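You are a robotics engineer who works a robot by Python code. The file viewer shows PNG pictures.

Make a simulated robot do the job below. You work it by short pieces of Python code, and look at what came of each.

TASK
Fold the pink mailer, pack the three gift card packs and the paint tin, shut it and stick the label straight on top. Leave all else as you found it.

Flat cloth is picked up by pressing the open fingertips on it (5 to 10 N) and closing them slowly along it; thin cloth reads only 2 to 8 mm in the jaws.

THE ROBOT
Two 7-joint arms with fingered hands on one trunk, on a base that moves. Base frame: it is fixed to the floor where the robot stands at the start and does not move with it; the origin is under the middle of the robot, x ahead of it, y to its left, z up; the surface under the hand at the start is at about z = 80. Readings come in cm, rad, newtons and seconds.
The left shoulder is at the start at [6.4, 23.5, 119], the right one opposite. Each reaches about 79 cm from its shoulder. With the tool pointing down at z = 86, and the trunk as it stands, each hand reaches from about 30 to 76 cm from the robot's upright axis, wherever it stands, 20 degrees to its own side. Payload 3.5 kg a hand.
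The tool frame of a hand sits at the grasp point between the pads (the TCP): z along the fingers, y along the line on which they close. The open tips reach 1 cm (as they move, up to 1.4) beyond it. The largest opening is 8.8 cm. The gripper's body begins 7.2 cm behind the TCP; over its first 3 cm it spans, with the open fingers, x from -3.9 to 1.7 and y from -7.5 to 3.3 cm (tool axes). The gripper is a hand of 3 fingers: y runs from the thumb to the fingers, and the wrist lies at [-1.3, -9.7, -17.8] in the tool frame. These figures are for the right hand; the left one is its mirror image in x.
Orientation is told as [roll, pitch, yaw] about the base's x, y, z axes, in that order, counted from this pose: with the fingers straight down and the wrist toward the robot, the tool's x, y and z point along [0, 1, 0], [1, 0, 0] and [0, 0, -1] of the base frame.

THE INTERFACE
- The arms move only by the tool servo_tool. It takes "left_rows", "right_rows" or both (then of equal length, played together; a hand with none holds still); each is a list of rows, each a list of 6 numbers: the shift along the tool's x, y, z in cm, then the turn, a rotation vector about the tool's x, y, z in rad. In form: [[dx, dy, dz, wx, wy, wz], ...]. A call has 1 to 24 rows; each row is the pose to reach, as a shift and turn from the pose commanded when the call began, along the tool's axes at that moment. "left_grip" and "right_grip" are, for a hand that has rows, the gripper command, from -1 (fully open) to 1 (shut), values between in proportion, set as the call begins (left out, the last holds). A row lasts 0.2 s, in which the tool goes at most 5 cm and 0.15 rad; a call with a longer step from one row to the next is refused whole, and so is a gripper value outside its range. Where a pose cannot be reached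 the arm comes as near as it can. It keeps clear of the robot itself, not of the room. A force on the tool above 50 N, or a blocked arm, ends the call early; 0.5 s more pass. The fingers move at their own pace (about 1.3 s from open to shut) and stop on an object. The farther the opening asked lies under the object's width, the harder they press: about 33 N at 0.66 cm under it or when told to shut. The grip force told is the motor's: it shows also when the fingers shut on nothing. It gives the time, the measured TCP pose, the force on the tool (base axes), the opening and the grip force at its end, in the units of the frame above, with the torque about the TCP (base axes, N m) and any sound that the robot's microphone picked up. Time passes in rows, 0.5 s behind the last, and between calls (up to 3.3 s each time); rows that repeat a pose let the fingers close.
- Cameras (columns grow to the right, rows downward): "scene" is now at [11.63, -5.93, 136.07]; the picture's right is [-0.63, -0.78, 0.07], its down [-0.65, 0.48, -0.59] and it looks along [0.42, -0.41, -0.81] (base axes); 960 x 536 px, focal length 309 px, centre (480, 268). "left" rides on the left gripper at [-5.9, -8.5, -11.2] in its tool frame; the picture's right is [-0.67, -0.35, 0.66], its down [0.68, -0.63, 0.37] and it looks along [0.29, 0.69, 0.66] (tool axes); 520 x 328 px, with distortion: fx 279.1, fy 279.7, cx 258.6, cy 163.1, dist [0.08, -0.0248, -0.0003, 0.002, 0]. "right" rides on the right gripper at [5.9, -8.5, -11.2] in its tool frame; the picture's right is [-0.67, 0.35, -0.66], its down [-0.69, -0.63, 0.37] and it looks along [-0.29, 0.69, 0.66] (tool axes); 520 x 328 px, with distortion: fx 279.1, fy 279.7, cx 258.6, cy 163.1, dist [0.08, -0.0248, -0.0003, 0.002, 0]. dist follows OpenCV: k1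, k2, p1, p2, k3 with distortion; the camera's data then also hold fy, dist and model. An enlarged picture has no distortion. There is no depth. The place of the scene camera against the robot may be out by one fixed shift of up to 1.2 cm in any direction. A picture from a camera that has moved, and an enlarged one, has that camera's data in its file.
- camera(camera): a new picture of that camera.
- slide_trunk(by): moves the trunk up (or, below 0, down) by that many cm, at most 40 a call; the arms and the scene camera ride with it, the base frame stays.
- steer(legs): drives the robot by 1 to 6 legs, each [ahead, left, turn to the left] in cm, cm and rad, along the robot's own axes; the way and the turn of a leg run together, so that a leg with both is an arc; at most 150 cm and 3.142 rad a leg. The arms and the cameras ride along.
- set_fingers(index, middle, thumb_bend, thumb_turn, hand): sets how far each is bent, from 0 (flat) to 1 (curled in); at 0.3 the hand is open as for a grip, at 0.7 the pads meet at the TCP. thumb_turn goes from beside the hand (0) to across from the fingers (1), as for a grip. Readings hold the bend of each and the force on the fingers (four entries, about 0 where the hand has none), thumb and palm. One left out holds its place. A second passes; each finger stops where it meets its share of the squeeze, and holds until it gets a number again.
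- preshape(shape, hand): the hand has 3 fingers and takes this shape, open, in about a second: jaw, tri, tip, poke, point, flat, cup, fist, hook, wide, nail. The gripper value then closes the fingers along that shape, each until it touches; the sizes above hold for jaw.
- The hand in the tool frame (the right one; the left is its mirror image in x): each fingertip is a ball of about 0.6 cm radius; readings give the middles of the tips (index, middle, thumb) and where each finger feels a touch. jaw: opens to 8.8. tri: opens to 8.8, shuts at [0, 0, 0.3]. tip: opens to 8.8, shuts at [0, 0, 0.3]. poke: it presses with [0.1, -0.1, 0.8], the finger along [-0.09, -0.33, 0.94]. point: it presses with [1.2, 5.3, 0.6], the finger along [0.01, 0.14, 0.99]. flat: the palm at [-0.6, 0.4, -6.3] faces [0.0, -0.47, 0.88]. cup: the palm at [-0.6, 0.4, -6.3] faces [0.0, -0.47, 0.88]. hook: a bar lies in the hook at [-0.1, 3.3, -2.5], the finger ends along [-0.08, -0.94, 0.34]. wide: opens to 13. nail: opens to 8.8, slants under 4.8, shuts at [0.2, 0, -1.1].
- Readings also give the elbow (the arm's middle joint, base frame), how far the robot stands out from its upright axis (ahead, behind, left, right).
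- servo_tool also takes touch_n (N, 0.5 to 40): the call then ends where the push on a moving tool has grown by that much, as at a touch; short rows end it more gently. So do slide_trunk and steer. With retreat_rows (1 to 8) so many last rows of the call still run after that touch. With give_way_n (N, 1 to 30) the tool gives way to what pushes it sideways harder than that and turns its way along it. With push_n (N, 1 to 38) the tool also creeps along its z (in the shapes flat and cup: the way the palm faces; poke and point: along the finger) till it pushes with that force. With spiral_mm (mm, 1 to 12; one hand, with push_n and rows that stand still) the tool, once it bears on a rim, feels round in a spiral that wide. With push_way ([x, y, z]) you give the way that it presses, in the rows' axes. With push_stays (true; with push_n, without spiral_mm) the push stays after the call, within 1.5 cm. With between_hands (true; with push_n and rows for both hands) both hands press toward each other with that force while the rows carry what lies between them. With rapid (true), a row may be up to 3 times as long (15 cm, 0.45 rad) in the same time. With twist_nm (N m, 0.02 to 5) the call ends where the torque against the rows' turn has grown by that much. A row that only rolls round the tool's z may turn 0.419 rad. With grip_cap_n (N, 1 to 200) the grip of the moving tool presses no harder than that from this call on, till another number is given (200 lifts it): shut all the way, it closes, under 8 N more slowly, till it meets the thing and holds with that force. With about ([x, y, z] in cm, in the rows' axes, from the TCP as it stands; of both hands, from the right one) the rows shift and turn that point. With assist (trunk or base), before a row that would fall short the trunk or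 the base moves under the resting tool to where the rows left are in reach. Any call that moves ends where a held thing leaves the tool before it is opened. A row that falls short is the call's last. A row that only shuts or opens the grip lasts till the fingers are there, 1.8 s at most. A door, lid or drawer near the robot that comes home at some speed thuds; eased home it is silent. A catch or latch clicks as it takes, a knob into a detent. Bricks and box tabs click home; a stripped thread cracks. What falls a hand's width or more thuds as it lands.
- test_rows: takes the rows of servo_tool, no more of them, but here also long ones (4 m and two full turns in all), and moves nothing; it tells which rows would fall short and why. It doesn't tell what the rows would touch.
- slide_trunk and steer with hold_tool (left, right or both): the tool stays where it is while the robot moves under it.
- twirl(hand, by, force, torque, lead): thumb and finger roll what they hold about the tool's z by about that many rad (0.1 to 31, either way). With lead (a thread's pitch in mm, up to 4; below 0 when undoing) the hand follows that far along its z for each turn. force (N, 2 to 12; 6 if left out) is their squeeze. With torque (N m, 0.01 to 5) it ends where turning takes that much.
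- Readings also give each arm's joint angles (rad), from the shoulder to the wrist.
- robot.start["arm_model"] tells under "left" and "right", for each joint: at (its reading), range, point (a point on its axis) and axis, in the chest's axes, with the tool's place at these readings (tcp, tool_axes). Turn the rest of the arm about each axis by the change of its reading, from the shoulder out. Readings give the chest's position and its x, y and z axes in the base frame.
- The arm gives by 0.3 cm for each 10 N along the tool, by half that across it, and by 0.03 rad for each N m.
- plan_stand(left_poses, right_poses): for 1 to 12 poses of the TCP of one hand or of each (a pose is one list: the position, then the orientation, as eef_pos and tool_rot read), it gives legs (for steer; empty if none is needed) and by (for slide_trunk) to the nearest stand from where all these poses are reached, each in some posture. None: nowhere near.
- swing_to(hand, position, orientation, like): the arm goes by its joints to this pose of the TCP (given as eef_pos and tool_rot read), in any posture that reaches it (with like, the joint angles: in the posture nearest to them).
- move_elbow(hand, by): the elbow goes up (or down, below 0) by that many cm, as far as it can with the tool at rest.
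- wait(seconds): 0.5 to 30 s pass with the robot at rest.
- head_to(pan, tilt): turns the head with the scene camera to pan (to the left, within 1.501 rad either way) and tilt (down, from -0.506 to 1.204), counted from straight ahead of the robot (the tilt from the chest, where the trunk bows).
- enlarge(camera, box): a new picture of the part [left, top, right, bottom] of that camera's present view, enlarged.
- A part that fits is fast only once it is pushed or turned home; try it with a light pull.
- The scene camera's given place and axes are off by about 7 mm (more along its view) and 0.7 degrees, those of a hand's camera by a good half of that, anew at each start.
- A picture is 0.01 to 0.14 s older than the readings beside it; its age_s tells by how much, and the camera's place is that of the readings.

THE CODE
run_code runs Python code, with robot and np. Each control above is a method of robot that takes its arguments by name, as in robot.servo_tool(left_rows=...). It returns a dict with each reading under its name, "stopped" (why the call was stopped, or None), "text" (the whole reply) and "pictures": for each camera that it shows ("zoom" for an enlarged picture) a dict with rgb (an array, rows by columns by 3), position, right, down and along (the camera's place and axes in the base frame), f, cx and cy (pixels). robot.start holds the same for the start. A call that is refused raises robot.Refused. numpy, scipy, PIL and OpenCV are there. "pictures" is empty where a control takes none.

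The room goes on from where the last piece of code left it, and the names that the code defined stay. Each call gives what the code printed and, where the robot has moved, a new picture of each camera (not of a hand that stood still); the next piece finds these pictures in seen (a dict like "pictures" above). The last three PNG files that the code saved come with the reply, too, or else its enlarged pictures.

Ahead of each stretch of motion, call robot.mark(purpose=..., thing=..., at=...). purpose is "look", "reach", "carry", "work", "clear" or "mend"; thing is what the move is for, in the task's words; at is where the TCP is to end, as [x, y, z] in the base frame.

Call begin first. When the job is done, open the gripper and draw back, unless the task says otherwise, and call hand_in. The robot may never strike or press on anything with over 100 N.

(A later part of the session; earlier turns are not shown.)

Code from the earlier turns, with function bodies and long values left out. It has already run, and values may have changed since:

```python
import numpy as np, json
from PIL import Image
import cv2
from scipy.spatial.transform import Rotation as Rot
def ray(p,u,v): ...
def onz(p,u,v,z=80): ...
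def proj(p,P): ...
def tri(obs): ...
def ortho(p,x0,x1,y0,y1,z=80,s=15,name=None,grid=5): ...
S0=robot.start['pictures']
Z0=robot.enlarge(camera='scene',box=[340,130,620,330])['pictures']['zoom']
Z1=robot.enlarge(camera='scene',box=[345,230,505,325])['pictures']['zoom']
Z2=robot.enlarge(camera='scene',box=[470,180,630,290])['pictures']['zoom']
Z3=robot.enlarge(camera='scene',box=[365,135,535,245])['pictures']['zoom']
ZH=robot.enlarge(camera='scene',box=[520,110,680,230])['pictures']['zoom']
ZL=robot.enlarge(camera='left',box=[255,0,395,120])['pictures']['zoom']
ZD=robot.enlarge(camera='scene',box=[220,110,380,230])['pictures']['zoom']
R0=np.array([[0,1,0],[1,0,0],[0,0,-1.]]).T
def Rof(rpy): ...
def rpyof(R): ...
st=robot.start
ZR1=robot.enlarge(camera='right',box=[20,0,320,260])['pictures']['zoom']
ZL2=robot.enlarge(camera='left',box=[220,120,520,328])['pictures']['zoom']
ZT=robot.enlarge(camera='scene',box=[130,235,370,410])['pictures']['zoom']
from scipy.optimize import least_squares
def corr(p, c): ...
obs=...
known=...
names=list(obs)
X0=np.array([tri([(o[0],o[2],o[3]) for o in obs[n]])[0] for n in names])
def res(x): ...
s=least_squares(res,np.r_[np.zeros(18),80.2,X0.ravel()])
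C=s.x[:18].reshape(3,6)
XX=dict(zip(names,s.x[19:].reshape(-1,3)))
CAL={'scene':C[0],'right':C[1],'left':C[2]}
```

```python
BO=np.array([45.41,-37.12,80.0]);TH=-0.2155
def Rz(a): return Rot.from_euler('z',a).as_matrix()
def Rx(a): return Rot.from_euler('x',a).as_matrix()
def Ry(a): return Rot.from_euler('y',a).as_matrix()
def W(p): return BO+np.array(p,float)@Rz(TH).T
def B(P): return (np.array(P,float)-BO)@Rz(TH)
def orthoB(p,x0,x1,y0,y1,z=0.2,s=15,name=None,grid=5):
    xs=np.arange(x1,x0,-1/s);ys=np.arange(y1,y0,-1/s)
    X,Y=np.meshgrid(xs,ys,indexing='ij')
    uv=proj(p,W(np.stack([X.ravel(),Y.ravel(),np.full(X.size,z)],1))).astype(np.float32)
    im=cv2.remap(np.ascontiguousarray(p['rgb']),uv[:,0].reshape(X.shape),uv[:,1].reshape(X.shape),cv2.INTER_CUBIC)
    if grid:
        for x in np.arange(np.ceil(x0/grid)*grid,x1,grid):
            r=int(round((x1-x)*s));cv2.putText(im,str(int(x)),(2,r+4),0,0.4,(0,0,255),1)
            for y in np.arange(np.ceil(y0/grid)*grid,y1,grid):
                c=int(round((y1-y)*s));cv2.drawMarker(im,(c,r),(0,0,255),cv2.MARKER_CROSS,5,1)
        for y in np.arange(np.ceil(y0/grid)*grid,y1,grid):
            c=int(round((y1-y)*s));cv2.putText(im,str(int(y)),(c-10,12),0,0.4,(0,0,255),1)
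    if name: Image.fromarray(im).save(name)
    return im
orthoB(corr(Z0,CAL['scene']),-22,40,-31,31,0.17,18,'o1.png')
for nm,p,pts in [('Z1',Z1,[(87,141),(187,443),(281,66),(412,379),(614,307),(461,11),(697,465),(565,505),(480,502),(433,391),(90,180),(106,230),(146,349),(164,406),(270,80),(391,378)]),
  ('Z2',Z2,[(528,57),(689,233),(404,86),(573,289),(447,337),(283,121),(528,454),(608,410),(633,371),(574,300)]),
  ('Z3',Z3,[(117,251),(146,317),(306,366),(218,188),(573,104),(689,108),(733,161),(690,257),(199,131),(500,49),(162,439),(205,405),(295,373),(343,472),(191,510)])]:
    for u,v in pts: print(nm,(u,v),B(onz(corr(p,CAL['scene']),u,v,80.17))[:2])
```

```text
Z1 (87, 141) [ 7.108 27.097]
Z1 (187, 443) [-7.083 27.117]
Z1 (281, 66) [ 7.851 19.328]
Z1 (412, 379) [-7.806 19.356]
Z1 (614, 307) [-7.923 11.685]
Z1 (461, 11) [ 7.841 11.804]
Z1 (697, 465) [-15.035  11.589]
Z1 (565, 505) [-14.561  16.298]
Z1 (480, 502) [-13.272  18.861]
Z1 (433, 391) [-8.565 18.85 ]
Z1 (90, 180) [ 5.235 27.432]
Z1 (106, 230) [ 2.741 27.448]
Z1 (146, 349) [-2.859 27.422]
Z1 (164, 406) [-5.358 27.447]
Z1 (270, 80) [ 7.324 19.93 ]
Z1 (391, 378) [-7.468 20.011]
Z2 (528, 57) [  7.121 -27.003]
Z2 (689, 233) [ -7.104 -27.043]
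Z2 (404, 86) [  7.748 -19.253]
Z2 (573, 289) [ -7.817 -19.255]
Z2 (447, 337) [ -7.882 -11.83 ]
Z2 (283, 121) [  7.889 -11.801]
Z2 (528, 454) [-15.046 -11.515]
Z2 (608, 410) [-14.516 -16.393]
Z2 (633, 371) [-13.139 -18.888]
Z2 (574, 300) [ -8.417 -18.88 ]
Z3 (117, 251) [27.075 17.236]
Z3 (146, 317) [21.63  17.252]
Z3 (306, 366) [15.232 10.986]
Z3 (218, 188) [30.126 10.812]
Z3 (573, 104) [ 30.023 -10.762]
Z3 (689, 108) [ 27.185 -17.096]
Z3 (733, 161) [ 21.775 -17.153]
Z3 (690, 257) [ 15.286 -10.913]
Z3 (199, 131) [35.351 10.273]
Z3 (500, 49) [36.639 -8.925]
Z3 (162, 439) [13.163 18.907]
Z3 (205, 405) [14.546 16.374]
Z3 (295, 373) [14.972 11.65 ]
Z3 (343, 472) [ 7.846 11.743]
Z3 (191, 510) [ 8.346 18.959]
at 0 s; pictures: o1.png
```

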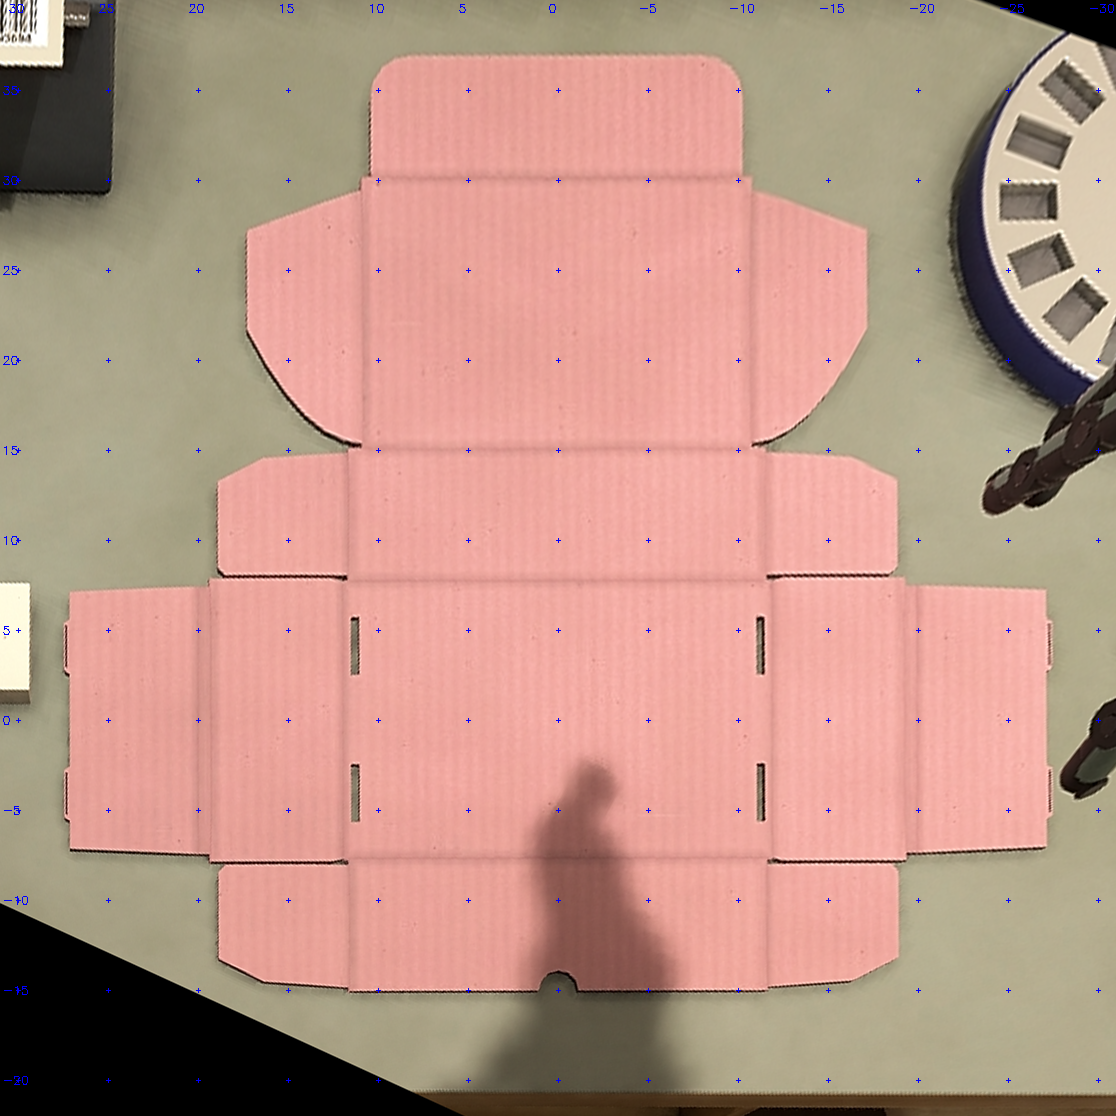

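```python
def toolpt(p,u,v,P,R,x):
    o,d=ray(p,u,v);o=(o-P)@R;d=d@R
    return o+d*(x-o[0])/d[0]
P=np.array(st['right_eef_pos']);R=Rof(st['right_tool_rot'])
zh=corr(ZH,CAL['scene'])
for n,u,v,x in [('iMCP',312,192,1.0),('iPIP',255,268,.8),('iDIP',230,300,.6),('itip',220,317,.5),('mPIP',250,217,-1.2),('mDIP',235,268,-1),('tbase',440,240,0),('tMCP',440,352,0),('tIP',437,422,0),('ttip',434,466,0),('nail end',445,483,0),('nail st',456,466,0),('flange',545,170,-1.3),('cam',600,300,5.9),('back',440,130,-1.3)]:
    print(n,toolpt(zh,u,v,P,R,x))
AM=st['arm_model']
def fk(h,q,full=False):
    m=AM[h];Rr=np.eye(3);t=np.zeros(3);pts=[];axs=[]
    for i in range(7):
        a=np.array(m['axis'][i]);a/=np.linalg.norm(a);p=np.array(m['point'][i])
        pts.append(Rr@p+t);axs.append(Rr@a)
        Ri=Rot.from_rotvec(a*(q[i]-m['at'][i])).as_matrix()
        t=Rr@(p-Ri@p)+t;Rr=Rr@Ri
    T=Rr@np.array(m['tcp'])+t;RT=Rr@np.array(m['tool_axes']).T
    return (T,RT,np.array(pts),np.array(axs)) if full else (T,RT)
Cp=np.array(st['chest position']);Ca=np.array(st['chest axes']).T
for h in ['left','right']:
    T,RT,pts,axs=fk(h,st[h+'_joint angles'],True)
    print(h,Cp+Ca@T,rpyof(Ca@RT));print((pts-T)@RT);print(axs@RT)
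for h in ['left','right']:
    print(fk(h,np.zeros(7),True))
ZN=robot.enlarge(camera='scene',box=[570,185,615,225])['pictures']['zoom']
ZN2=robot.enlarge(camera='left',box=[240,230,360,328])['pictures']['zoom']
ZN3=robot.enlarge(camera='right',box=[250,110,370,200])['pictures']['zoom']
```

```text
iMCP [ 1.     2.497 -6.901]
iPIP [ 0.8    3.921 -2.913]
iDIP [ 0.6    4.711 -0.899]
itip [0.5   5.004 0.13 ]
mPIP [-1.2    6.111 -2.951]
mDIP [-1.     5.992 -0.846]
tbase [ 0.    -1.938 -7.346]
tMCP [ 0.    -3.52  -3.944]
tIP [ 0.   -4.49 -1.57]
ttip [ 0.    -5.097  0.035]
nail end [ 0.    -5.737  0.34 ]
nail st [ 0.    -5.811 -0.55 ]
flange [ -1.3    -3.567 -10.269]
cam [  5.9    -9.439 -12.566]
back [-1.3    0.169 -9.588]
left [ 55.564  -2.957 102.67 ] [-0.001 -0.001  0.001]
[[ 20.376 -51.385 -14.955]
 [ 26.59  -49.222 -16.441]
 [ 27.738 -40.41  -14.863]
 [ 27.678 -19.341 -11.875]
 [ 19.609 -14.361 -13.389]
 [  1.265  -9.684 -17.782]
 [  1.26   -6.379 -13.389]]
[[-0.955 -0.033  0.295]
 [-0.295  0.206 -0.933]
 [-0.128 -0.976 -0.175]
 [-0.263 -0.136  0.955]
 [ 0.944 -0.241  0.226]
 [ 0.262 -0.96   0.097]
 [-0.    -0.602 -0.799]]
right [ 31.606 -41.599 101.454] [-0.    -0.001  0.001]
[[ 24.383 -27.428 -16.16 ]
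 [ 17.683 -26.763 -16.197]
 [ 12.516 -27.846 -23.534]
 [ -1.141 -28.103 -39.835]
 [ -2.75  -21.19  -33.385]
 [ -1.263  -9.694 -17.781]
 [ -1.267  -6.377 -13.39 ]]
[[-0.955  0.031 -0.294]
 [-0.096 -0.973  0.21 ]
 [-0.571 -0.119 -0.812]
 [ 0.599  0.616 -0.511]
 [ 0.076  0.592  0.803]
 [ 0.137  0.984 -0.115]
 [-0.     0.602  0.799]]
(array([  0.938,  22.831, -78.673]), array([[ 0.   ,  0.8  , -0.6  ],
       [ 1.   , -0.001, -0.001],
       [-0.002, -0.6  , -0.8  ]]), array([[  3.71 ,  17.46 ,   0.07 ],
       [  3.709,  24.205,   0.06 ],
       [  3.732,  24.187,  -8.965],
       [  6.666,  24.161, -30.042],
       [  3.797,  24.148, -39.205],
       [  3.846,  24.123, -58.639],
       [  3.865,  24.113, -64.136]]), array([[ 0.001, -0.956, -0.294],
       [ 1.   , -0.   ,  0.002],
       [-0.002,  0.001,  1.   ],
       [-0.   , -1.   ,  0.001],
       [-0.002,  0.001,  1.   ],
       [-0.001, -0.865,  0.501],
       [-0.002,  0.001,  1.   ]]))
(array([  0.922, -22.716, -78.607]), array([[-0.   ,  0.8  , -0.6  ],
       [ 1.   , -0.001, -0.001],
       [-0.001, -0.6  , -0.8  ]]), array([[  3.7  , -17.14 ,   0.12 ],
       [  3.707, -23.873,   0.13 ],
       [  3.721, -23.883,  -8.909],
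       [  6.662, -23.915, -29.973],
       [  3.792, -23.928, -39.124],
       [  3.845, -23.95 , -58.564],
       [  3.853, -23.963, -64.067]]), array([[-0.001, -0.955,  0.297],
       [-1.   ,  0.   , -0.002],
       [ 0.002, -0.001, -1.   ],
       [-0.   , -1.   ,  0.001],
       [ 0.002, -0.001, -1.   ],
       [ 0.001, -0.867, -0.499],
       [ 0.002, -0.001, -1.   ]]))
at 0 s; pictures: 018_zoom.png, 019_zoom.png, 020_zoom.png
```

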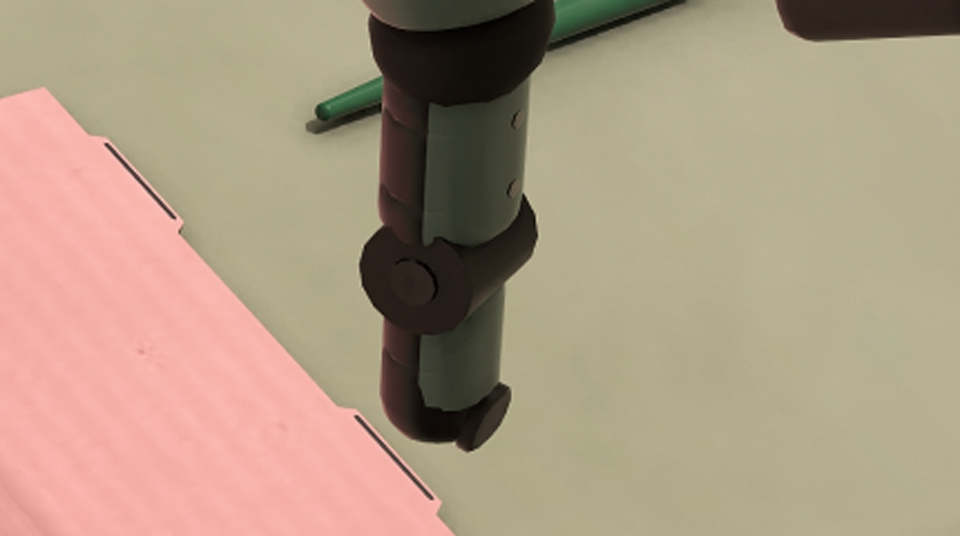

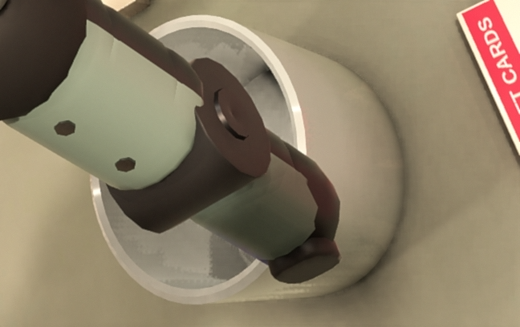

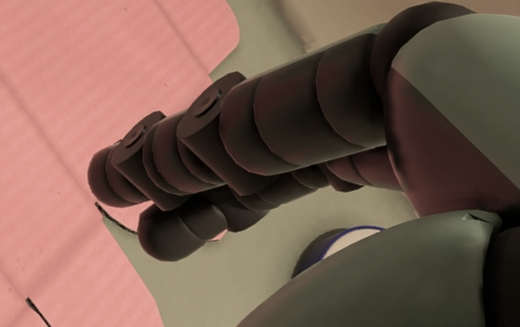

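```python
LIM={h:np.array(AM[h]['range']) for h in AM}
_AX={h:[np.array(a)/np.linalg.norm(a) for a in AM[h]['axis']] for h in AM}
def rodr(a,t):
    K=np.array([[0,-a[2],a[1]],[a[2],0,-a[0]],[-a[1],a[0],0]]);return np.eye(3)+np.sin(t)*K+(1-np.cos(t))*K@K
def fk(h,q,full=False):
    m=AM[h];Rr=np.eye(3);t=np.zeros(3);pts=[];axs=[]
    for i in range(7):
        a=_AX[h][i];p=np.array(m['point'][i])
        pts.append(Rr@p+t);axs.append(Rr@a)
        Ri=rodr(a,q[i]-m['at'][i])
        t=Rr@(p-Ri@p)+t;Rr=Rr@Ri
    T=Rr@np.array(m['tcp'])+t;RT=Rr@np.array(m['tool_axes']).T
    return (T,RT,np.array(pts),np.array(axs)) if full else (T,RT)
def logR(R): return Rot.from_matrix(R).as_rotvec()
def ik(h,T,RT,q0,qn=None,it=60,wn=0.05):
    q=np.array(q0,float);L=LIM[h]
    for k in range(it):
        t,r,pts,axs=fk(h,q,True)
        e=np.r_[(T-t)/20,logR(RT@r.T)]
        J=np.vstack([np.cross(axs,t-pts).T/20,axs.T])
        Ji=J.T@np.linalg.inv(J@J.T+1e-3*np.eye(6))
        dq=Ji@e
        g=np.where(q<L[:,0]+.35,L[:,0]+.35-q,0)+np.where(q>L[:,1]-.35,L[:,1]-.35-q,0)
        z=0.3*g+(wn*(np.array(qn)-q) if qn is not None else 0)
        if k<it-6: dq+=(np.eye(7)-Ji@J)@z
        n=np.abs(dq).max()
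        if n>.3:dq*=.3/n
        q=np.clip(q+dq,L[:,0]+.02,L[:,1]-.02)
    t,r=fk(h,q)
    return q,np.linalg.norm(T-t)+20*np.linalg.norm(logR(RT@r.T))
# orientation in the box frame: yaw about up, tilt>0 points the fingers toward tool +y, lean about the closing line
def ori(yaw=0,tilt=0,lean=0): return Rz(np.radians(yaw))@Rx(np.radians(lean))@Ry(-np.radians(tilt))@R0
def chestB(xr,yr=0,dz=0): return np.array([xr+.28,yr,37.89+dz]),Ry(0.1094)
def ikB(h,p,R,ch,q0,**k):
    c,A=ch;q,e=ik(h,(np.array(p)-c)@A,A.T@R,q0,**k)
    pts=fk(h,q,True)[2]@A.T+c
    return q,e,pts
rng=np.random.default_rng(0)
def sols(h,p,R,ch,n=14):
    out=[]
    for i in range(n):
        q0=np.r_[rng.uniform([0,0.1,-1.2,.6],[1.4,1.2,.6,2]),rng.uniform(-2.3,2.3,3)]
        q,e,pts=ikB(h,p,R,ch,q0,qn=np.r_[0.6,.6,-.5,q0[3:]*0+[1.5,0,0,0]])
        if e<.2 and not any(np.abs(q-o[0]).max()<.6 for o in out): out.append((q,pts[3]))
    return out
ch=chestB(-49)
for nm,h,p,R in [('Lhold','left',[1,5,.8],ori(-80)),('Lhold0','left',[-2,4,.8],ori(-20)),('Rfront','right',[-13,-6,.5],ori(15,15)),('Rfront45','right',[-12,-6,4],ori(20,55)),('Rback','right',[13,-17,.5],ori(70,15)),('Rlid','right',[19,-14,.5],ori(45,15)),
   ('Rside','right',[0,-25,.5],ori(90,15)),('Rroll','right',[0,-11,3],ori(90,0)),('Lside','left',[-3,25,.5],ori(-90,15)),('Lroll','left',[0,11,3],ori(-90,0))]:
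    print(nm)
    for q,el in sols(h,p,R,ch,8): print('   ',q.round(2),el.round(0))
```

```text
Lhold
    [ 1.73  0.54 -2.28  1.38  0.15  0.34  1.31] [-13.  28.  41.]
    [ 0.71  0.28 -0.42  1.37  1.46 -1.6  -0.37] [-24.  29.  15.]
    [ 1.25  0.7  -1.47  1.39 -1.54  0.72  2.27] [-16.  35.  30.]
    [ 1.78  0.49 -2.38  1.38 -2.51 -0.38 -1.88] [-13.  26.  41.]
Lhold0
    [ 0.35 -0.08 -0.32  1.77  0.44 -1.63  0.57] [-35.  20.   9.]
Rfront
    [-0.21 -0.03 -0.52  2.18  0.05 -1.19  0.45] [-52. -21.   8.]
    [ 0.77  0.73 -1.46  2.21  2.43  1.67 -2.12] [-25. -39.  20.]
Rfront45
    [-0.09  0.47 -0.82  2.02 -1.37 -0.62  1.85] [-49. -36.  10.]
    [-0.38  0.07 -0.48  2.01  0.03  0.07 -0.19] [-57. -24.  10.]
Rback
    [ 0.97  0.3   0.1   0.57  1.57 -1.51 -1.06] [-18. -28.  22.]
    [ 1.23  0.61 -1.56  0.58 -0.56  1.01  1.17] [-16. -32.  28.]
Rlid
    [ 1.01  0.25 -0.07  0.54  1.36 -0.96 -0.83] [-18. -26.  22.]
    [ 1.21  0.49 -1.33  0.55 -0.85  0.57  1.81] [-16. -29.  27.]
    [ 1.31  0.5  -1.75  0.55 -0.23  0.51  1.58] [-15. -29.  29.]
Rside
    [ 1.07  1.03 -1.47  1.15 -0.76  1.16  0.94] [-22. -44.  31.]
    [ 0.61  0.68 -0.29  1.13  2.21 -1.76 -0.99] [-27. -40.  18.]
Rroll
    [ 0.83  0.64 -0.71  1.43  1.87 -1.45 -0.55] [-22. -37.  21.]
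    [ 1.28  0.86 -1.51  1.45 -1.29  0.84  1.84] [-18. -39.  33.]
    [ 0.76 -0.28  0.56  1.43  2.28  2.58  0.48] [-26. -14.  15.]
    [ 1.62  0.79 -2.07  1.44 -0.48  0.58  1.45] [-15. -35.  40.]
Lside
    [ 0.52  0.75 -0.33  1.31  2.23 -1.67 -0.97] [-30.  43.  18.]
    [ 1.21  1.12 -1.76  1.33 -0.47  0.99  0.84] [-22.  45.  34.]
Lroll
    [ 0.77 -0.29  0.58  1.43  2.26  2.58  0.47] [-26.  14.  15.]
    [ 1.35  0.86 -1.62  1.45 -1.16  0.77  1.81] [-17.  38.  34.]
    [ 0.85  0.66 -0.76  1.43  1.89 -1.41 -0.55] [-22.  38.  22.]
    [ 1.61  0.79 -2.05  1.44 -0.53  0.58  1.49] [-15.  35.  40.]
at 0 s; pictures: none, as the robot has not moved
```

```python
S=dict(robot.start)
def upd(r):
    global S
    S.update({k:v for k,v in r.items() if k!='pictures'});return r
def legto(P,head):
    x,y,a=S['robot x, y, heading'];d=(np.array([P[0]-x,P[1]-y,0])@Rz(a))[:2];w=head-a
    M=np.eye(2) if abs(w)<1e-6 else np.array([[np.sin(w),np.cos(w)-1],[1-np.cos(w),np.sin(w)]])/w
    v=np.linalg.solve(M,d);return [float(v[0]),float(v[1]),float(w)]
leg=legto(W([-49,0,0]),TH);print(leg)
robot.mark(purpose='reach',thing='pink mailer',at=[float(v) for v in W([6.8,-3,22.3])])
r=upd(robot.steer(legs=[leg]));print(r['stopped'])
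r=upd(robot.head_to(pan=0,tilt=0.857));print(r['text'])
print(B([*S['robot x, y, heading'][:2],80]))
```

```text
[0.1921516727392545, -26.74456155680629, -0.2195]
None
t: 3.8
left_eef_pos: [51.0, -41.71, 102.46]
left_tool_rot: [0.002, 0.001, -0.22]
left_force: [0.5, 0.2, 0.0]
left_wrist_torque: [-0.02, 0.01, 0.01]
left_opening: 8.74
left_grasp_force: 0.0
left_shape: jaw
left_bend: [0.3, 0.3, 0.3, 0.97]
left_finger forces: [0.0, 0.0, 0.1, 0.1, 0.1, 0.1]
left_fingertips: [[-0.54, 4.85, 0.24], [0.86, 5.07, 0.28], [0.02, -4.99, 0.07]]
left_joint angles: [1.468, 0.403, -1.0, 1.496, 1.393, -1.963, 1.876]
left_elbow: [38.07, -10.09, 114.47]
right_eef_pos: [19.15, -74.21, 101.07]
right_tool_rot: [0.002, 0.003, -0.221]
right_force: [-0.6, 0.0, 0.7]
right_wrist_torque: [-0.04, 0.01, 0.0]
right_opening: 8.75
right_grasp_force: 0.0
right_shape: jaw
right_bend: [0.3, 0.3, 0.3, 0.97]
right_finger forces: [0.0, 0.1, 0.0, 0.1, 0.0, 0.1]
right_fingertips: [[0.49, 4.9, 0.15], [-0.88, 5.0, 0.3], [0.0, -5.02, 0.12]]
right_joint angles: [0.333, 2.546, -0.871, 2.442, 0.529, -0.087, 1.73]
right_elbow: [-8.79, -68.79, 141.0]
trunk travel left (down, up): [-25.5, 20.0]
robot x, y, heading: [-2.73, -26.27, -0.217]
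stands out: [62.3, 24.4, 31.5, 50.6]
chest position: [-2.32, -26.73, 117.77]
chest axes: [[0.97, -0.2172, -0.1092], [0.2187, 0.9758, 0.0014], [0.1063, -0.0253, 0.994]]
head pan, tilt: [0.0, 0.857]
[-49.347   0.305   0.   ]
at 4 s; pictures: scene, right, left
```

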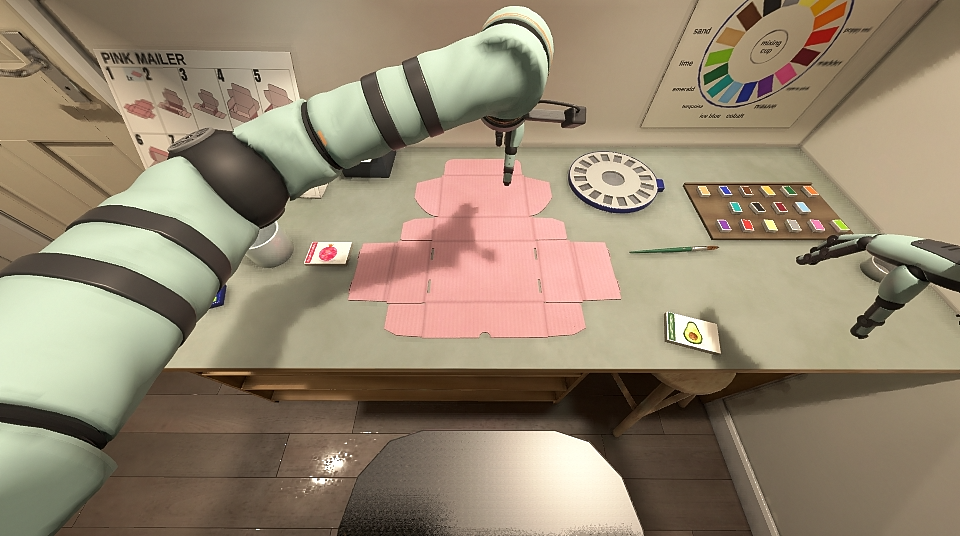

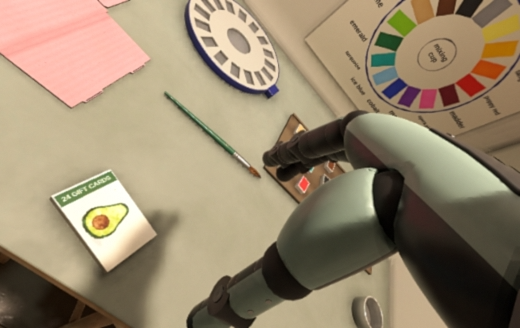

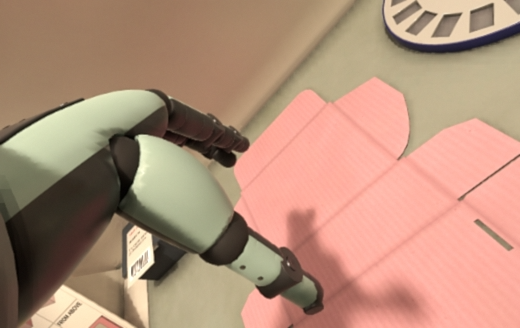

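```python
S1=dict(seen)
robot.enlarge(camera='scene',box=[95,45,305,165])
Y1=robot.enlarge(camera='scene',box=[335,150,635,345])['pictures']['zoom']
Y2=robot.enlarge(camera='scene',box=[790,220,960,345])['pictures']['zoom']
print({a:b for a,b in Y1.items() if a!='rgb'})
```

```text
{'position': array([ 10.53, -29.61, 135.86]), 'right': array([-0.219, -0.976, -0.001]), 'down': array([-0.802,  0.181, -0.569]), 'along': array([ 0.555, -0.123, -0.823]), 'f': 848.5, 'cx': 466.3, 'cy': 324.3, 'age_s': 0.081}
at 4 s; pictures: 024_zoom.png, 025_zoom.png, 026_zoom.png
```

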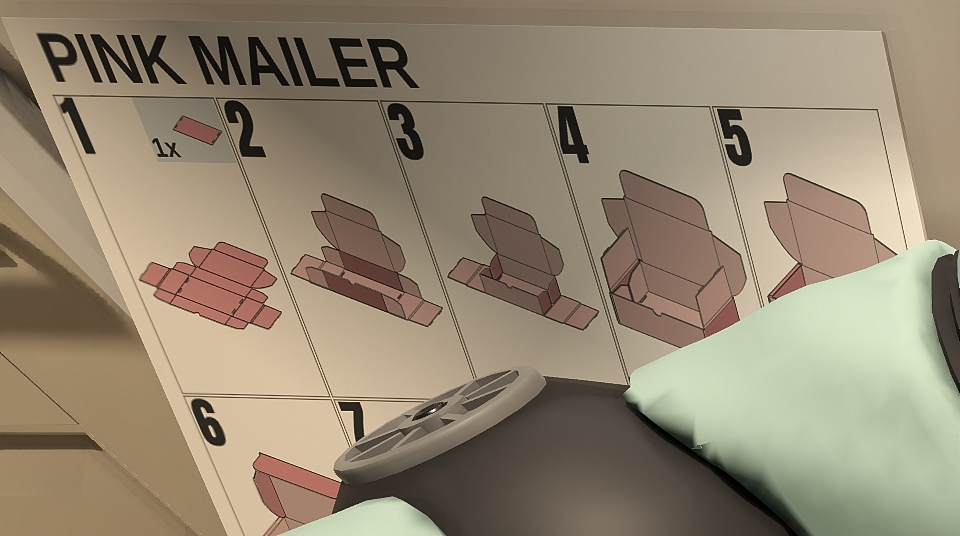

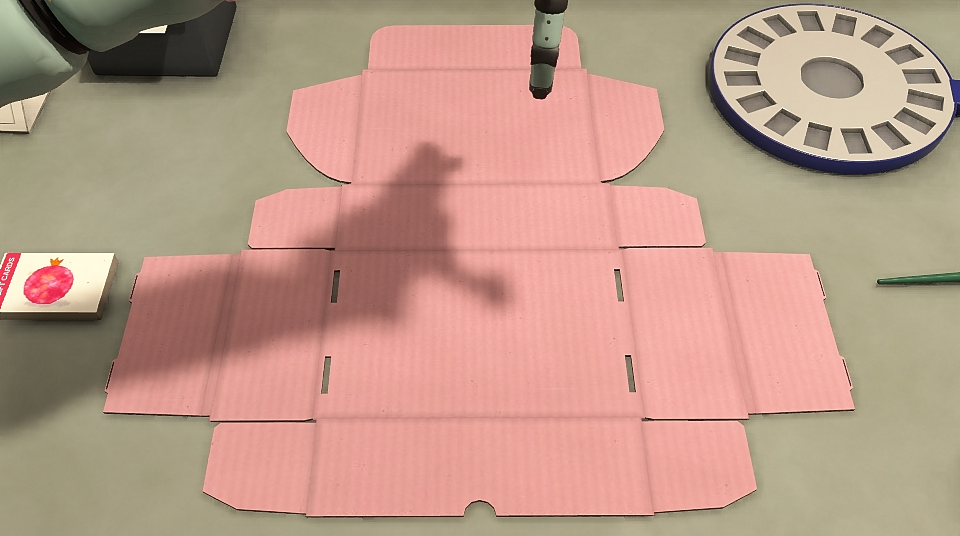

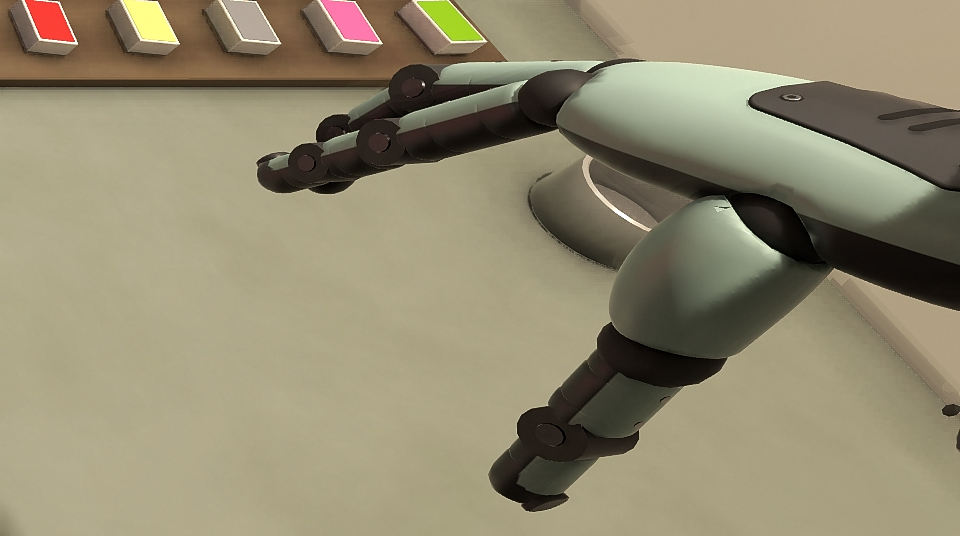

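```python
Y3=robot.enlarge(camera='left',box=[280,60,520,280])['pictures']['zoom']
Y4=robot.enlarge(camera='right',box=[0,0,260,280])['pictures']['zoom']
Y5=robot.enlarge(camera='scene',box=[845,305,890,345])['pictures']['zoom']
```

```text
at 4 s; pictures: 027_zoom.png, 028_zoom.png, 029_zoom.png
```

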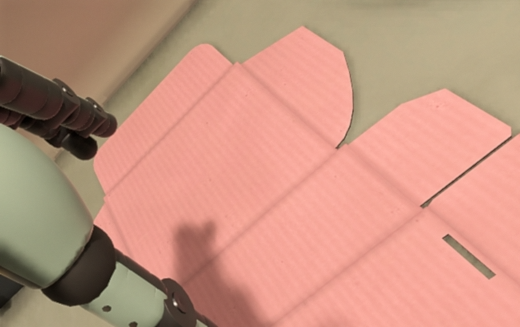

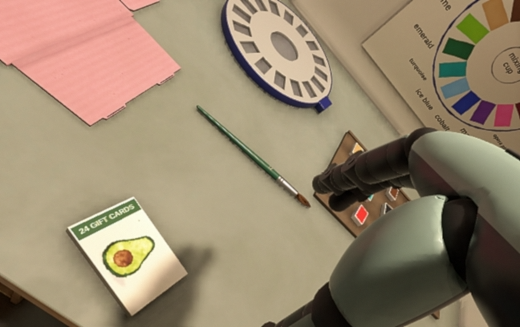

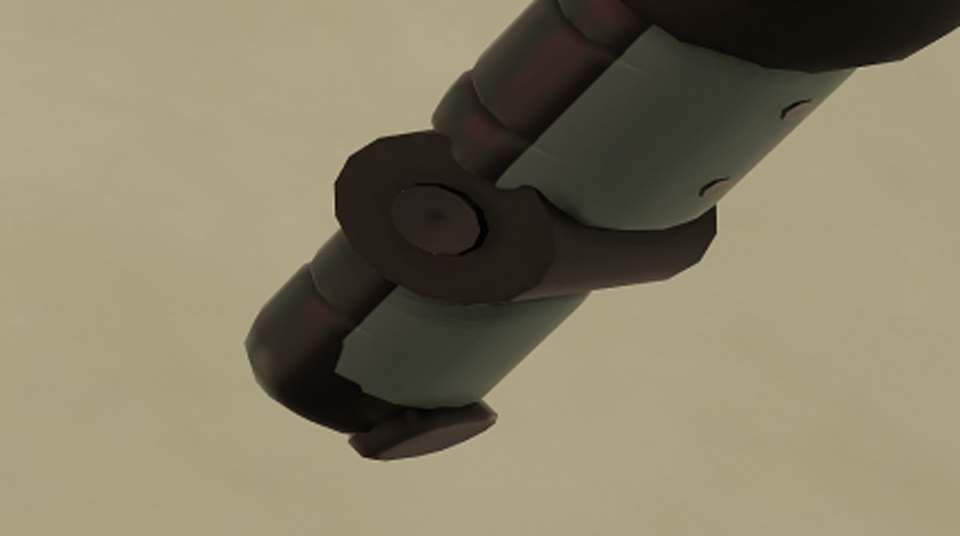

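```python
obs['sLF']+=[(Y1,3,335.5,286)];obs['sLN']+=[(Y1,3,326,374.5)];obs['sRF']+=[(Y1,3,618.5,285),(Y3,2,469,256)];obs['sRN']+=[(Y1,3,630,373.5)]
obs['lf1']+=[(Y1,3,292,90)];obs['lf2']+=[(Y1,3,287,130)];obs['e1']+=[(Y1,3,255,200)];obs['ro']+=[(Y1,3,145,257)]
obs['rf1']=[(Z3,0,689,108),(Y1,3,657,88),(Y3,2,303,26)];obs['rf2']=[(Z3,0,733,161),(Y1,3,663,128),(Y3,2,343,52)]
obs['re1']=[(Z3,0,833,244),(Y1,3,697,197),(Y3,2,445,88)]
obs['rrb']=[(Z2,0,528,57),(Y1,3,810,254),(Y4,1,180,68)];obs['rrf']=[(Z2,0,689,233),(Y1,3,854,409),(Y4,1,90,125)]
flat=['sLF','sLN','sRF','sRN','lf1','lf2','e1','ro','rf1','rf2','re1','rrb','rrf']
def tips(h,S_=None):
    S_=S_ or S
    return np.array(S_[h+'_eef_pos'])+np.array(S_[h+'_fingertips'])@Rof(S_[h+'_tool_rot']).T
known+=[(tips('right')[2],Y2,3,517,478),(tips('right')[0],Y2,3,277,175),(tips('left')[2],Y1,3,541,86)]
names=list(obs)
X0=np.array([tri([(o[0],o[2],o[3]) for o in obs[n]])[0] for n in names])
def res(x):
    C=x[:24].reshape(4,6);X=x[25:].reshape(-1,3);zb=x[24];r=[]
    for i,n in enumerate(names):
        for p,c,u,v in obs[n]:
            r+=list((proj(corr(p,C[c]),X[i])[0]-[u,v])/1.2)
        if n in flat:r.append((X[i,2]-zb)/0.05)
    for P,p,c,u,v in known:
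        r+=list((proj(corr(p,C[c]),P)[0]-[u,v])/4)
    r+=list(C[0]/[1.2,1.2,1.2,.012,.012,.012])+list(C[1]/[.4,.4,.4,.007,.007,.007])+list(C[2]/[.4,.4,.4,.007,.007,.007])+list((C[3]-C[0])/[.7,.7,.7,.002,.002,.002])
    r.append((zb-80.2)/1)
    return np.array(r)
s=least_squares(res,np.r_[C[0],C[1],C[2],C[0],80.2,X0.ravel()],loss='soft_l1')
C4=s.x[:24].reshape(4,6)
print(C4,s.x[24],s.cost);XX=dict(zip(names,s.x[25:].reshape(-1,3)))
for n in names:print(n,XX[n],B(XX[n]))
CAL={'scene':C4[3],'right':C4[1],'left':C4[2],'scene0':C4[0]}
P=np.array(S['right_eef_pos']);R=Rof(S['right_tool_rot']);y5=corr(Y5,CAL['scene'])
print(proj(y5,tips('right')[2]))
for n,u,v,x in [('ball',352,345,0),('IP',437,217,.75),('nail front',372,457,0),('nail c',430,438,0),('nail back',490,412,0)]: print(n,toolpt(y5,u,v,P,R,x))
y2=corr(Y2,CAL['scene'])
for n,u,v,x in [('itip',277,175,.5),('iDIP',307,162,1.2),('iPIP',380,142,1.5),('iMCP',552,97,1.),('mDIP',337,131,-.2),('mPIP',415,87,-.3),('tMCP',662,350,0),('tbase',775,230,0)]: print(n,toolpt(y2,u,v,P,R,x))
```

```text
[[-0.794  1.38   1.042 -0.01  -0.005 -0.001]
 [ 0.042 -0.082  0.175 -0.002  0.003  0.004]
 [ 0.084  0.845  0.31   0.009  0.016  0.   ]
 [-0.728  1.403  1.13  -0.01  -0.005 -0.001]] 80.23198411301027 16.806715935661842
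sLF [ 51.76  -27.1    80.229] [ 4.061 11.146  0.229]
sLN [ 43.776 -25.346  80.233] [-4.114 11.152  0.233]
sRF [ 46.994 -49.009  80.224] [  4.09  -11.275   0.224]
sRN [ 38.997 -47.264  80.234] [ -4.096 -11.281   0.234]
lf1 [ 75.529 -26.217  80.235] [27.09  17.091  0.235]
lf2 [ 70.225 -25.052  80.235] [21.661 17.095  0.235]
e1 [ 62.298 -21.613  80.232] [13.181 18.76   0.232]
ro [ 58.08  -12.328  80.239] [ 7.076 26.928  0.239]
p1 [60.165 -1.656 81.27 ] [ 6.831 37.799  1.27 ]
p2 [ 58.301 -10.098  80.985] [ 6.815 29.154  0.985]
p3 [52.666 -8.832 81.117] [ 1.039 29.185  1.117]
p4 [54.805 -0.297 80.772] [ 1.304 37.981  0.772]
l1 [-38768575.726   3284689.408  23270008.459] [-38574279.778  -5081373.113  23269928.459]
l2 [ 86.601 -18.904  88.248] [36.343 26.603  8.248]
l3 [ 75.859 -16.245  88.091] [25.281 26.903  8.091]
l4 [76.982 -8.956 88.623] [24.819 34.264  8.623]
rf1 [ 68.249 -59.776  80.225] [ 27.155 -17.248   0.225]
rf2 [ 62.948 -58.583  80.234] [ 21.722 -17.216   0.234]
re1 [ 54.331 -58.419  80.231] [ 13.269 -18.899   0.231]
rrb [ 46.517 -65.018  80.232] [  7.047 -27.016   0.232]
rrf [ 32.657 -61.955  80.234] [ -7.147 -26.988   0.234]
[[334.292 366.194]]
ball [ 0.    -4.921 -0.096]
IP [ 0.75  -4.53  -1.792]
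nail front [ 0.    -5.75   0.302]
nail c [ 0.    -5.766 -0.161]
nail back [ 0.    -5.739 -0.658]
itip [0.5   4.937 0.149]
iDIP [ 1.2    4.36  -1.313]
iPIP [ 1.5    3.518 -3.405]
iMCP [ 1.     2.38  -6.794]
mDIP [-0.2    5.412 -1.442]
mPIP [-0.3    5.251 -3.696]
tMCP [ 0.    -3.517 -4.393]
tbase [-0.    -2.18  -7.645]
at 4 s; pictures: none, as the robot has not moved
```

```python
BO=np.array([45.38,-37.18,80.05]);TH=-0.2157
CAL['left']=0.5*(CAL['left']+C[2])
def chest():
    A=np.array(S['chest axes']).T;U,_,Vt=np.linalg.svd(A);A=U@Vt
    return B(S['chest position']),Rz(TH).T@A
def meas(h): return B(S[h+'_eef_pos']),Rz(TH).T@Rof(S[h+'_tool_rot'])
def tipsB(h): return B(tips(h))
CMD={h:meas(h) for h in ('left','right')}
def sync(*hs):
    for h in hs: CMD[h]=meas(h)
def fl(a): return [float(v) for v in a]
def mark(purpose,thing,p): robot.mark(purpose=purpose,thing=thing,at=fl(W(p)))
def path(p0,R0_,wps,v=4.0,w=0.13,n=None,ease=False):
    # resample a polyline of poses into rows of bounded step
    ps=[np.array(p0,float)]+[np.array(a[0],float) for a in wps];Rs=[R0_]+[a[1] for a in wps]
    vs=[a[2] if len(a)>2 else v for a in wps]
    T=np.r_[0,np.cumsum([max(np.linalg.norm(ps[i+1]-ps[i])/vs[i],np.linalg.norm(logR(Rs[i].T@Rs[i+1]))/w,1e-6) for i in range(len(wps))])]
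    n=max(n or 1,int(np.ceil(T[-1]-1e-6)));out=[]
    for k in range(1,n+1):
        t=T[-1]*k/n;i=min(np.searchsorted(T,t,side='left')-1,len(wps)-1);i=max(i,0);f=(t-T[i])/(T[i+1]-T[i])
        out.append((ps[i]+f*(ps[i+1]-ps[i]),Rs[i]@Rot.from_rotvec(f*logR(Rs[i].T@Rs[i+1])).as_matrix()))
    return out
def torows(h,poses):
    p0,r0=CMD[h];return [fl(np.r_[(p-p0)@r0,logR(r0.T@r)]) for p,r in poses]
def plan(L=None,R=None,v=4.0,w=0.13):
    d={h:x for h,x in (('left',L),('right',R)) if x}
    n=max(len(path(*CMD[h],x,v,w)) for h,x in d.items())
    return {h:path(*CMD[h],x,v,w,n) for h,x in d.items()}
def show(hs=('left','right')):
    for h in hs:
        p,r=meas(h);y=np.degrees(Rot.from_matrix(r@R0.T).as_euler('yxz'))
        print(h,'p',p.round(2),'yaw,tilt,lean',np.round([y[2],-y[0],y[1]],1),'F',(np.array(S[h+'_force'])@Rz(TH)).round(1),'open',S[h+'_opening'],'grip',S[h+'_grasp_force'],'ff',S[h+'_finger forces'],'\n    tips',tipsB(h).round(2).tolist(),'q',np.round(S[h+'_joint angles'],2),'elbow',B(S[h+'_elbow']).round(0))
def extra(r):
    std=set(robot.start.keys())
    return {k:v for k,v in r.items() if k not in std}
def run(P,hold=0,quiet=False,**kw):
    P={h:list(x)+[x[-1]]*hold for h,x in P.items()};n=len(next(iter(P.values())))
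    k=int(np.ceil(n/24));sz=int(np.ceil(n/k))
    for i in range(0,n,sz):
        a={h+'_rows':torows(h,x[i:i+sz]) for h,x in P.items()}
        r=upd(robot.servo_tool(**a,**kw))
        for h,x in P.items():
            tgt=x[i:i+sz][-1]
            if r['stopped'] or 'push_n' in kw or 'give_way_n' in kw or 'touch_n' in kw or np.linalg.norm(meas(h)[0]-tgt[0])>0.6: sync(h)
            elif np.linalg.norm(S[h+'_force'])<1.5: sync(h)
            else: CMD[h]=tgt
        if r['stopped'] or extra(r): print('stopped:',r['stopped'],extra(r))
        if r['stopped']: break
    if not quiet: print('t',S['t']);show(list(P))
    return r
def go(L=None,R=None,v=4.0,w=0.13,**kw): return run(plan(L,R,v,w),**kw)
def test(L=None,R=None):
    a={h+'_rows':torows(h,[(np.array(x[0],float),x[1]) for x in wp]) for h,wp in (('left',L),('right',R)) if wp}
    print(robot.test_rows(**a)['text'])
def cam(c,box=None):
    p=(robot.enlarge(camera=c,box=fl(box))['pictures']['zoom'] if box is not None else robot.camera(camera=c)['pictures'][c])
    return corr(p,CAL[c])
def track(h,poses,q0=None,qn=None,step=1):
    q=np.array(q0 if q0 is not None else S[h+'_joint angles'])
    for i,(p,r) in enumerate(poses):
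        q,e,pts=ikB(h,p,r,chest(),q,it=10,qn=qn,wn=0.02)
        if i%step==0 or e>.3 or i==len(poses)-1: print(i,p.round(1),q.round(2),round(e,2),'elbow',pts[3].round(0),'wrist',pts[5].round(0))
    return q
ch=chest();print(ch)
for q,el in sols('right',[-14,-9,13],ori(35,15),ch,14): print(q.round(2),el.round(0))
track('left',plan(L=[([1.5,6,2],ori(-80))])['left'],step=3)
test(L=[([1.5,6,2],ori(-80))])
```

```text
(array([-48.831,  -0.001,  37.72 ]), array([[ 0.994,  0.005,  0.109],
       [-0.005,  1.   , -0.002],
       [-0.109,  0.001,  0.994]]))
0 [ 6.  -2.4 20.6] [ 1.4   0.44 -0.99  1.55  1.33 -1.85  1.71] 0.0 elbow [-13.  26.  33.] wrist [-3.  0. 38.]
3 [ 4.7  0.1 15. ] [ 1.21  0.56 -0.97  1.65  1.24 -1.5   1.17] 0.0 elbow [-16.  32.  29.] wrist [-3.  6. 33.]
6 [3.3 2.6 9.4] [ 1.07  0.64 -0.96  1.62  1.35 -1.21  0.54] 0.0 elbow [-18.  35.  26.] wrist [-2. 11. 27.]
9 [2.  5.2 3.9] [ 0.99  0.64 -0.96  1.47  1.64 -1.11 -0.15] 0.0 elbow [-19.  36.  24.] wrist [ 0. 15. 22.]
10 [1.5 6.  2. ] [ 0.97  0.63 -0.96  1.4   1.75 -1.14 -0.37] 0.0 elbow [-20.  35.  23.] wrist [ 1. 16. 20.]
every row is in reach
left fingertips at the last pose, as now bent (base frame): [[47.4, -36.5, 81.9], [48.8, -36.7, 81.8], [48.3, -26.6, 82.0]]
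at 4 s; pictures: scene
```

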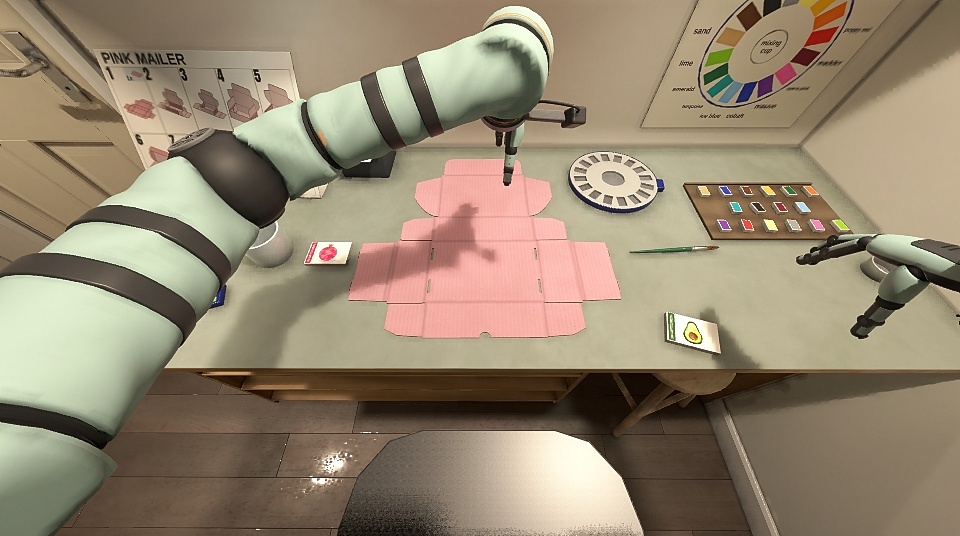

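```python
def family(h,p,R,n=30,ch=None):
    ch=ch or chest();out=[]
    for i in range(n):
        q0=np.r_[rng.uniform([-.5,0.1,-1.8,.6],[1.6,1.6,.6,2.3]),rng.uniform(-2.3,2.3,3)]
        q,e,pts=ikB(h,p,R,ch,q0,it=40)
        if e<.2 and not any(np.abs(q-o[0]).max()<.45 for o in out): out.append((q,pts[3]))
    for q,el in sorted(out,key=lambda o:(np.sign(o[0][5]),o[1][2])): print('  ',q.round(2),el.round(0))
for p,R in [([-14,-9,11],ori(40,15)),([-13.5,-6,.5],ori(40,15))]:
    print(p);family('right',p,R)
test(R=[([-14,-9,11],ori(40,15)),([-13.5,-6,1],ori(40,15))])
```

```text
[-14, -9, 11]
   [-0.01 -0.06 -0.2   2.47  0.95 -1.89  0.2 ] [-46. -21.   7.]
   [ 0.19  0.56 -0.47  2.48  0.89 -1.53  0.68] [-39. -38.  11.]
[-13.5, -6, 0.5]
   [-0.07  0.19 -0.44  2.18  0.65 -1.23  0.1 ] [-48. -28.   8.]
   [ 0.21  0.62 -0.78  2.2   0.47 -1.07  0.69] [-39. -40.  12.]
   [ 0.56  0.85 -1.17  2.21  0.29 -1.01  1.22] [-31. -43.  19.]
   [ 1.36  0.81 -2.07  2.21  0.02 -1.15  2.23] [-17. -38.  33.]
   [ 0.97  0.92 -1.63  2.21  2.7   1.05 -1.97] [-23. -43.  26.]
   [ 1.49  0.74 -2.21  2.2   2.49  1.21 -1.39] [-15. -35.  35.]
right hand would fall short: row 1, 2 (row 1: joint 4 at its end (1 is at the shoulder); short by 30.5 cm and 0.663 rad; another posture of the arm reaches the last pose; with assist the robot looks for a place from which the rows are in reach)
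right fingertips at the last pose, as now bent (base frame): [[34.9, -37.4, 82.4], [35.6, -38.6, 82.3], [26.6, -42.3, 79.9]]
at 4 s; pictures: scene
```

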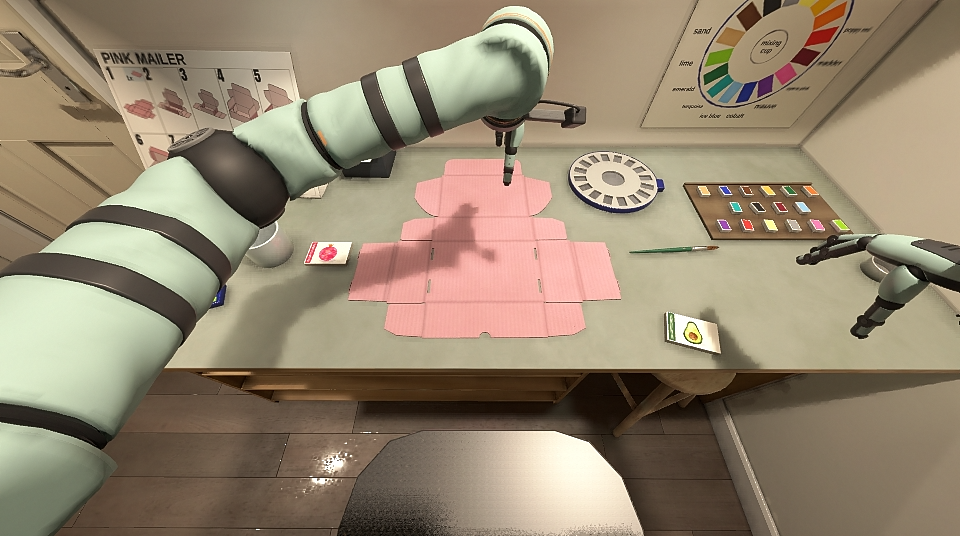

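```python
def swing(h,p,R,like=None):
    kw={} if like is None else {'like':fl(like)}
    r=upd(robot.swing_to(hand=h,position=fl(W(p)),orientation=fl(rpyof(Rz(TH)@R)),**kw));sync(h);print(r['stopped'],extra(r));show([h]);return r
q,e,pts=ikB('right',[-12,-9,10],ori(30,12),chest(),[0.25,0.55,-0.65,2.35,0.6,-1.4,0.6]);print(q,e,pts[3])
mark('reach','pink mailer front wall',[-12,-9,10])
swing('right',[-12,-9,10],ori(30,12),q)
r=upd(robot.preshape(shape='nail',hand='right'));print(S['right_fingertips'],S['right_bend'])
mark('reach','pink mailer base',[1.5,6,2])
r=go(L=[([1.5,6,2.2],ori(-80))],R=[([-15,-7,3.5],ori(30,12))],left_grip=0.0,right_grip=0.05)
print(S['right_fingertips'],S['right_bend'],S['left_fingertips'])
```

```text
[ 0.214  0.418 -0.484  2.421  0.775 -1.706  0.815] 2.2225193806433906e-14 [-38.934 -34.548   9.725]
None {}
right p [-11.98  -8.96  10.02] yaw,tilt,lean [29.8 12.1 -0.2] F [-1.  -0.6  0.1] open 8.75 grip 0.1 ff [0.1, 0.0, 0.0, 0.0, 0.0, 0.0] 
    tips [[-8.04, -6.14, 10.9], [-7.25, -7.26, 10.78], [-16.22, -11.39, 8.85]] q [ 0.28  0.55 -0.57  2.44  0.76 -1.66  0.95] elbow [-37. -38.  12.]
[[0.02, 4.93, 0.17], [-0.73, -0.18, -3.88], [0.0, -5.02, 0.12]] [0.3, 0.92, 0.33, 0.97]
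stopped: None {"left joints allow a turn about the tool's z of": [1.396, -2.618], "right joints allow a turn about the tool's z of": [0.873, -6.109]}
t 11.7
left p [1.49 6.13 2.36] yaw,tilt,lean [-80.    0.4  -0.3] F [-1.1  0.4 -0.5] open 4.31 grip 0.0 ff [0.0, 0.0, 0.0, 0.0, 0.0, 0.0] 
    tips [[1.51, 3.33, 2.09], [2.81, 3.5, 2.06], [1.0, 8.98, 2.05]] q [ 0.96  0.63 -0.94  1.42  1.75 -1.15 -0.36] elbow [-20.  36.  23.]
right p [-15.01  -7.08   3.5 ] yaw,tilt,lean [30.5 12.3 -0.1] F [ 0.6 -0.4  0.1] open 4.18 grip 0.0 ff [0.1, 0.0, 0.0, 0.1, 0.0, 0.0] 
    tips [[-13.0, -5.87, 5.16], [-15.6, -8.29, 7.26], [-17.6, -8.65, 3.93]] q [ 0.13  0.53 -0.73  2.35  0.45 -1.41  0.87] elbow [-42. -37.  11.]
[[0.02, 2.65, -1.12], [-0.75, -0.3, -3.91], [-0.04, -2.87, -1.06]] [0.59, 0.93, 0.38, 1.0] [[-0.47, 2.76, 0.29], [0.84, 2.82, 0.32], [0.01, -2.89, 0.29]]
at 12 s; pictures: scene, right, left
```

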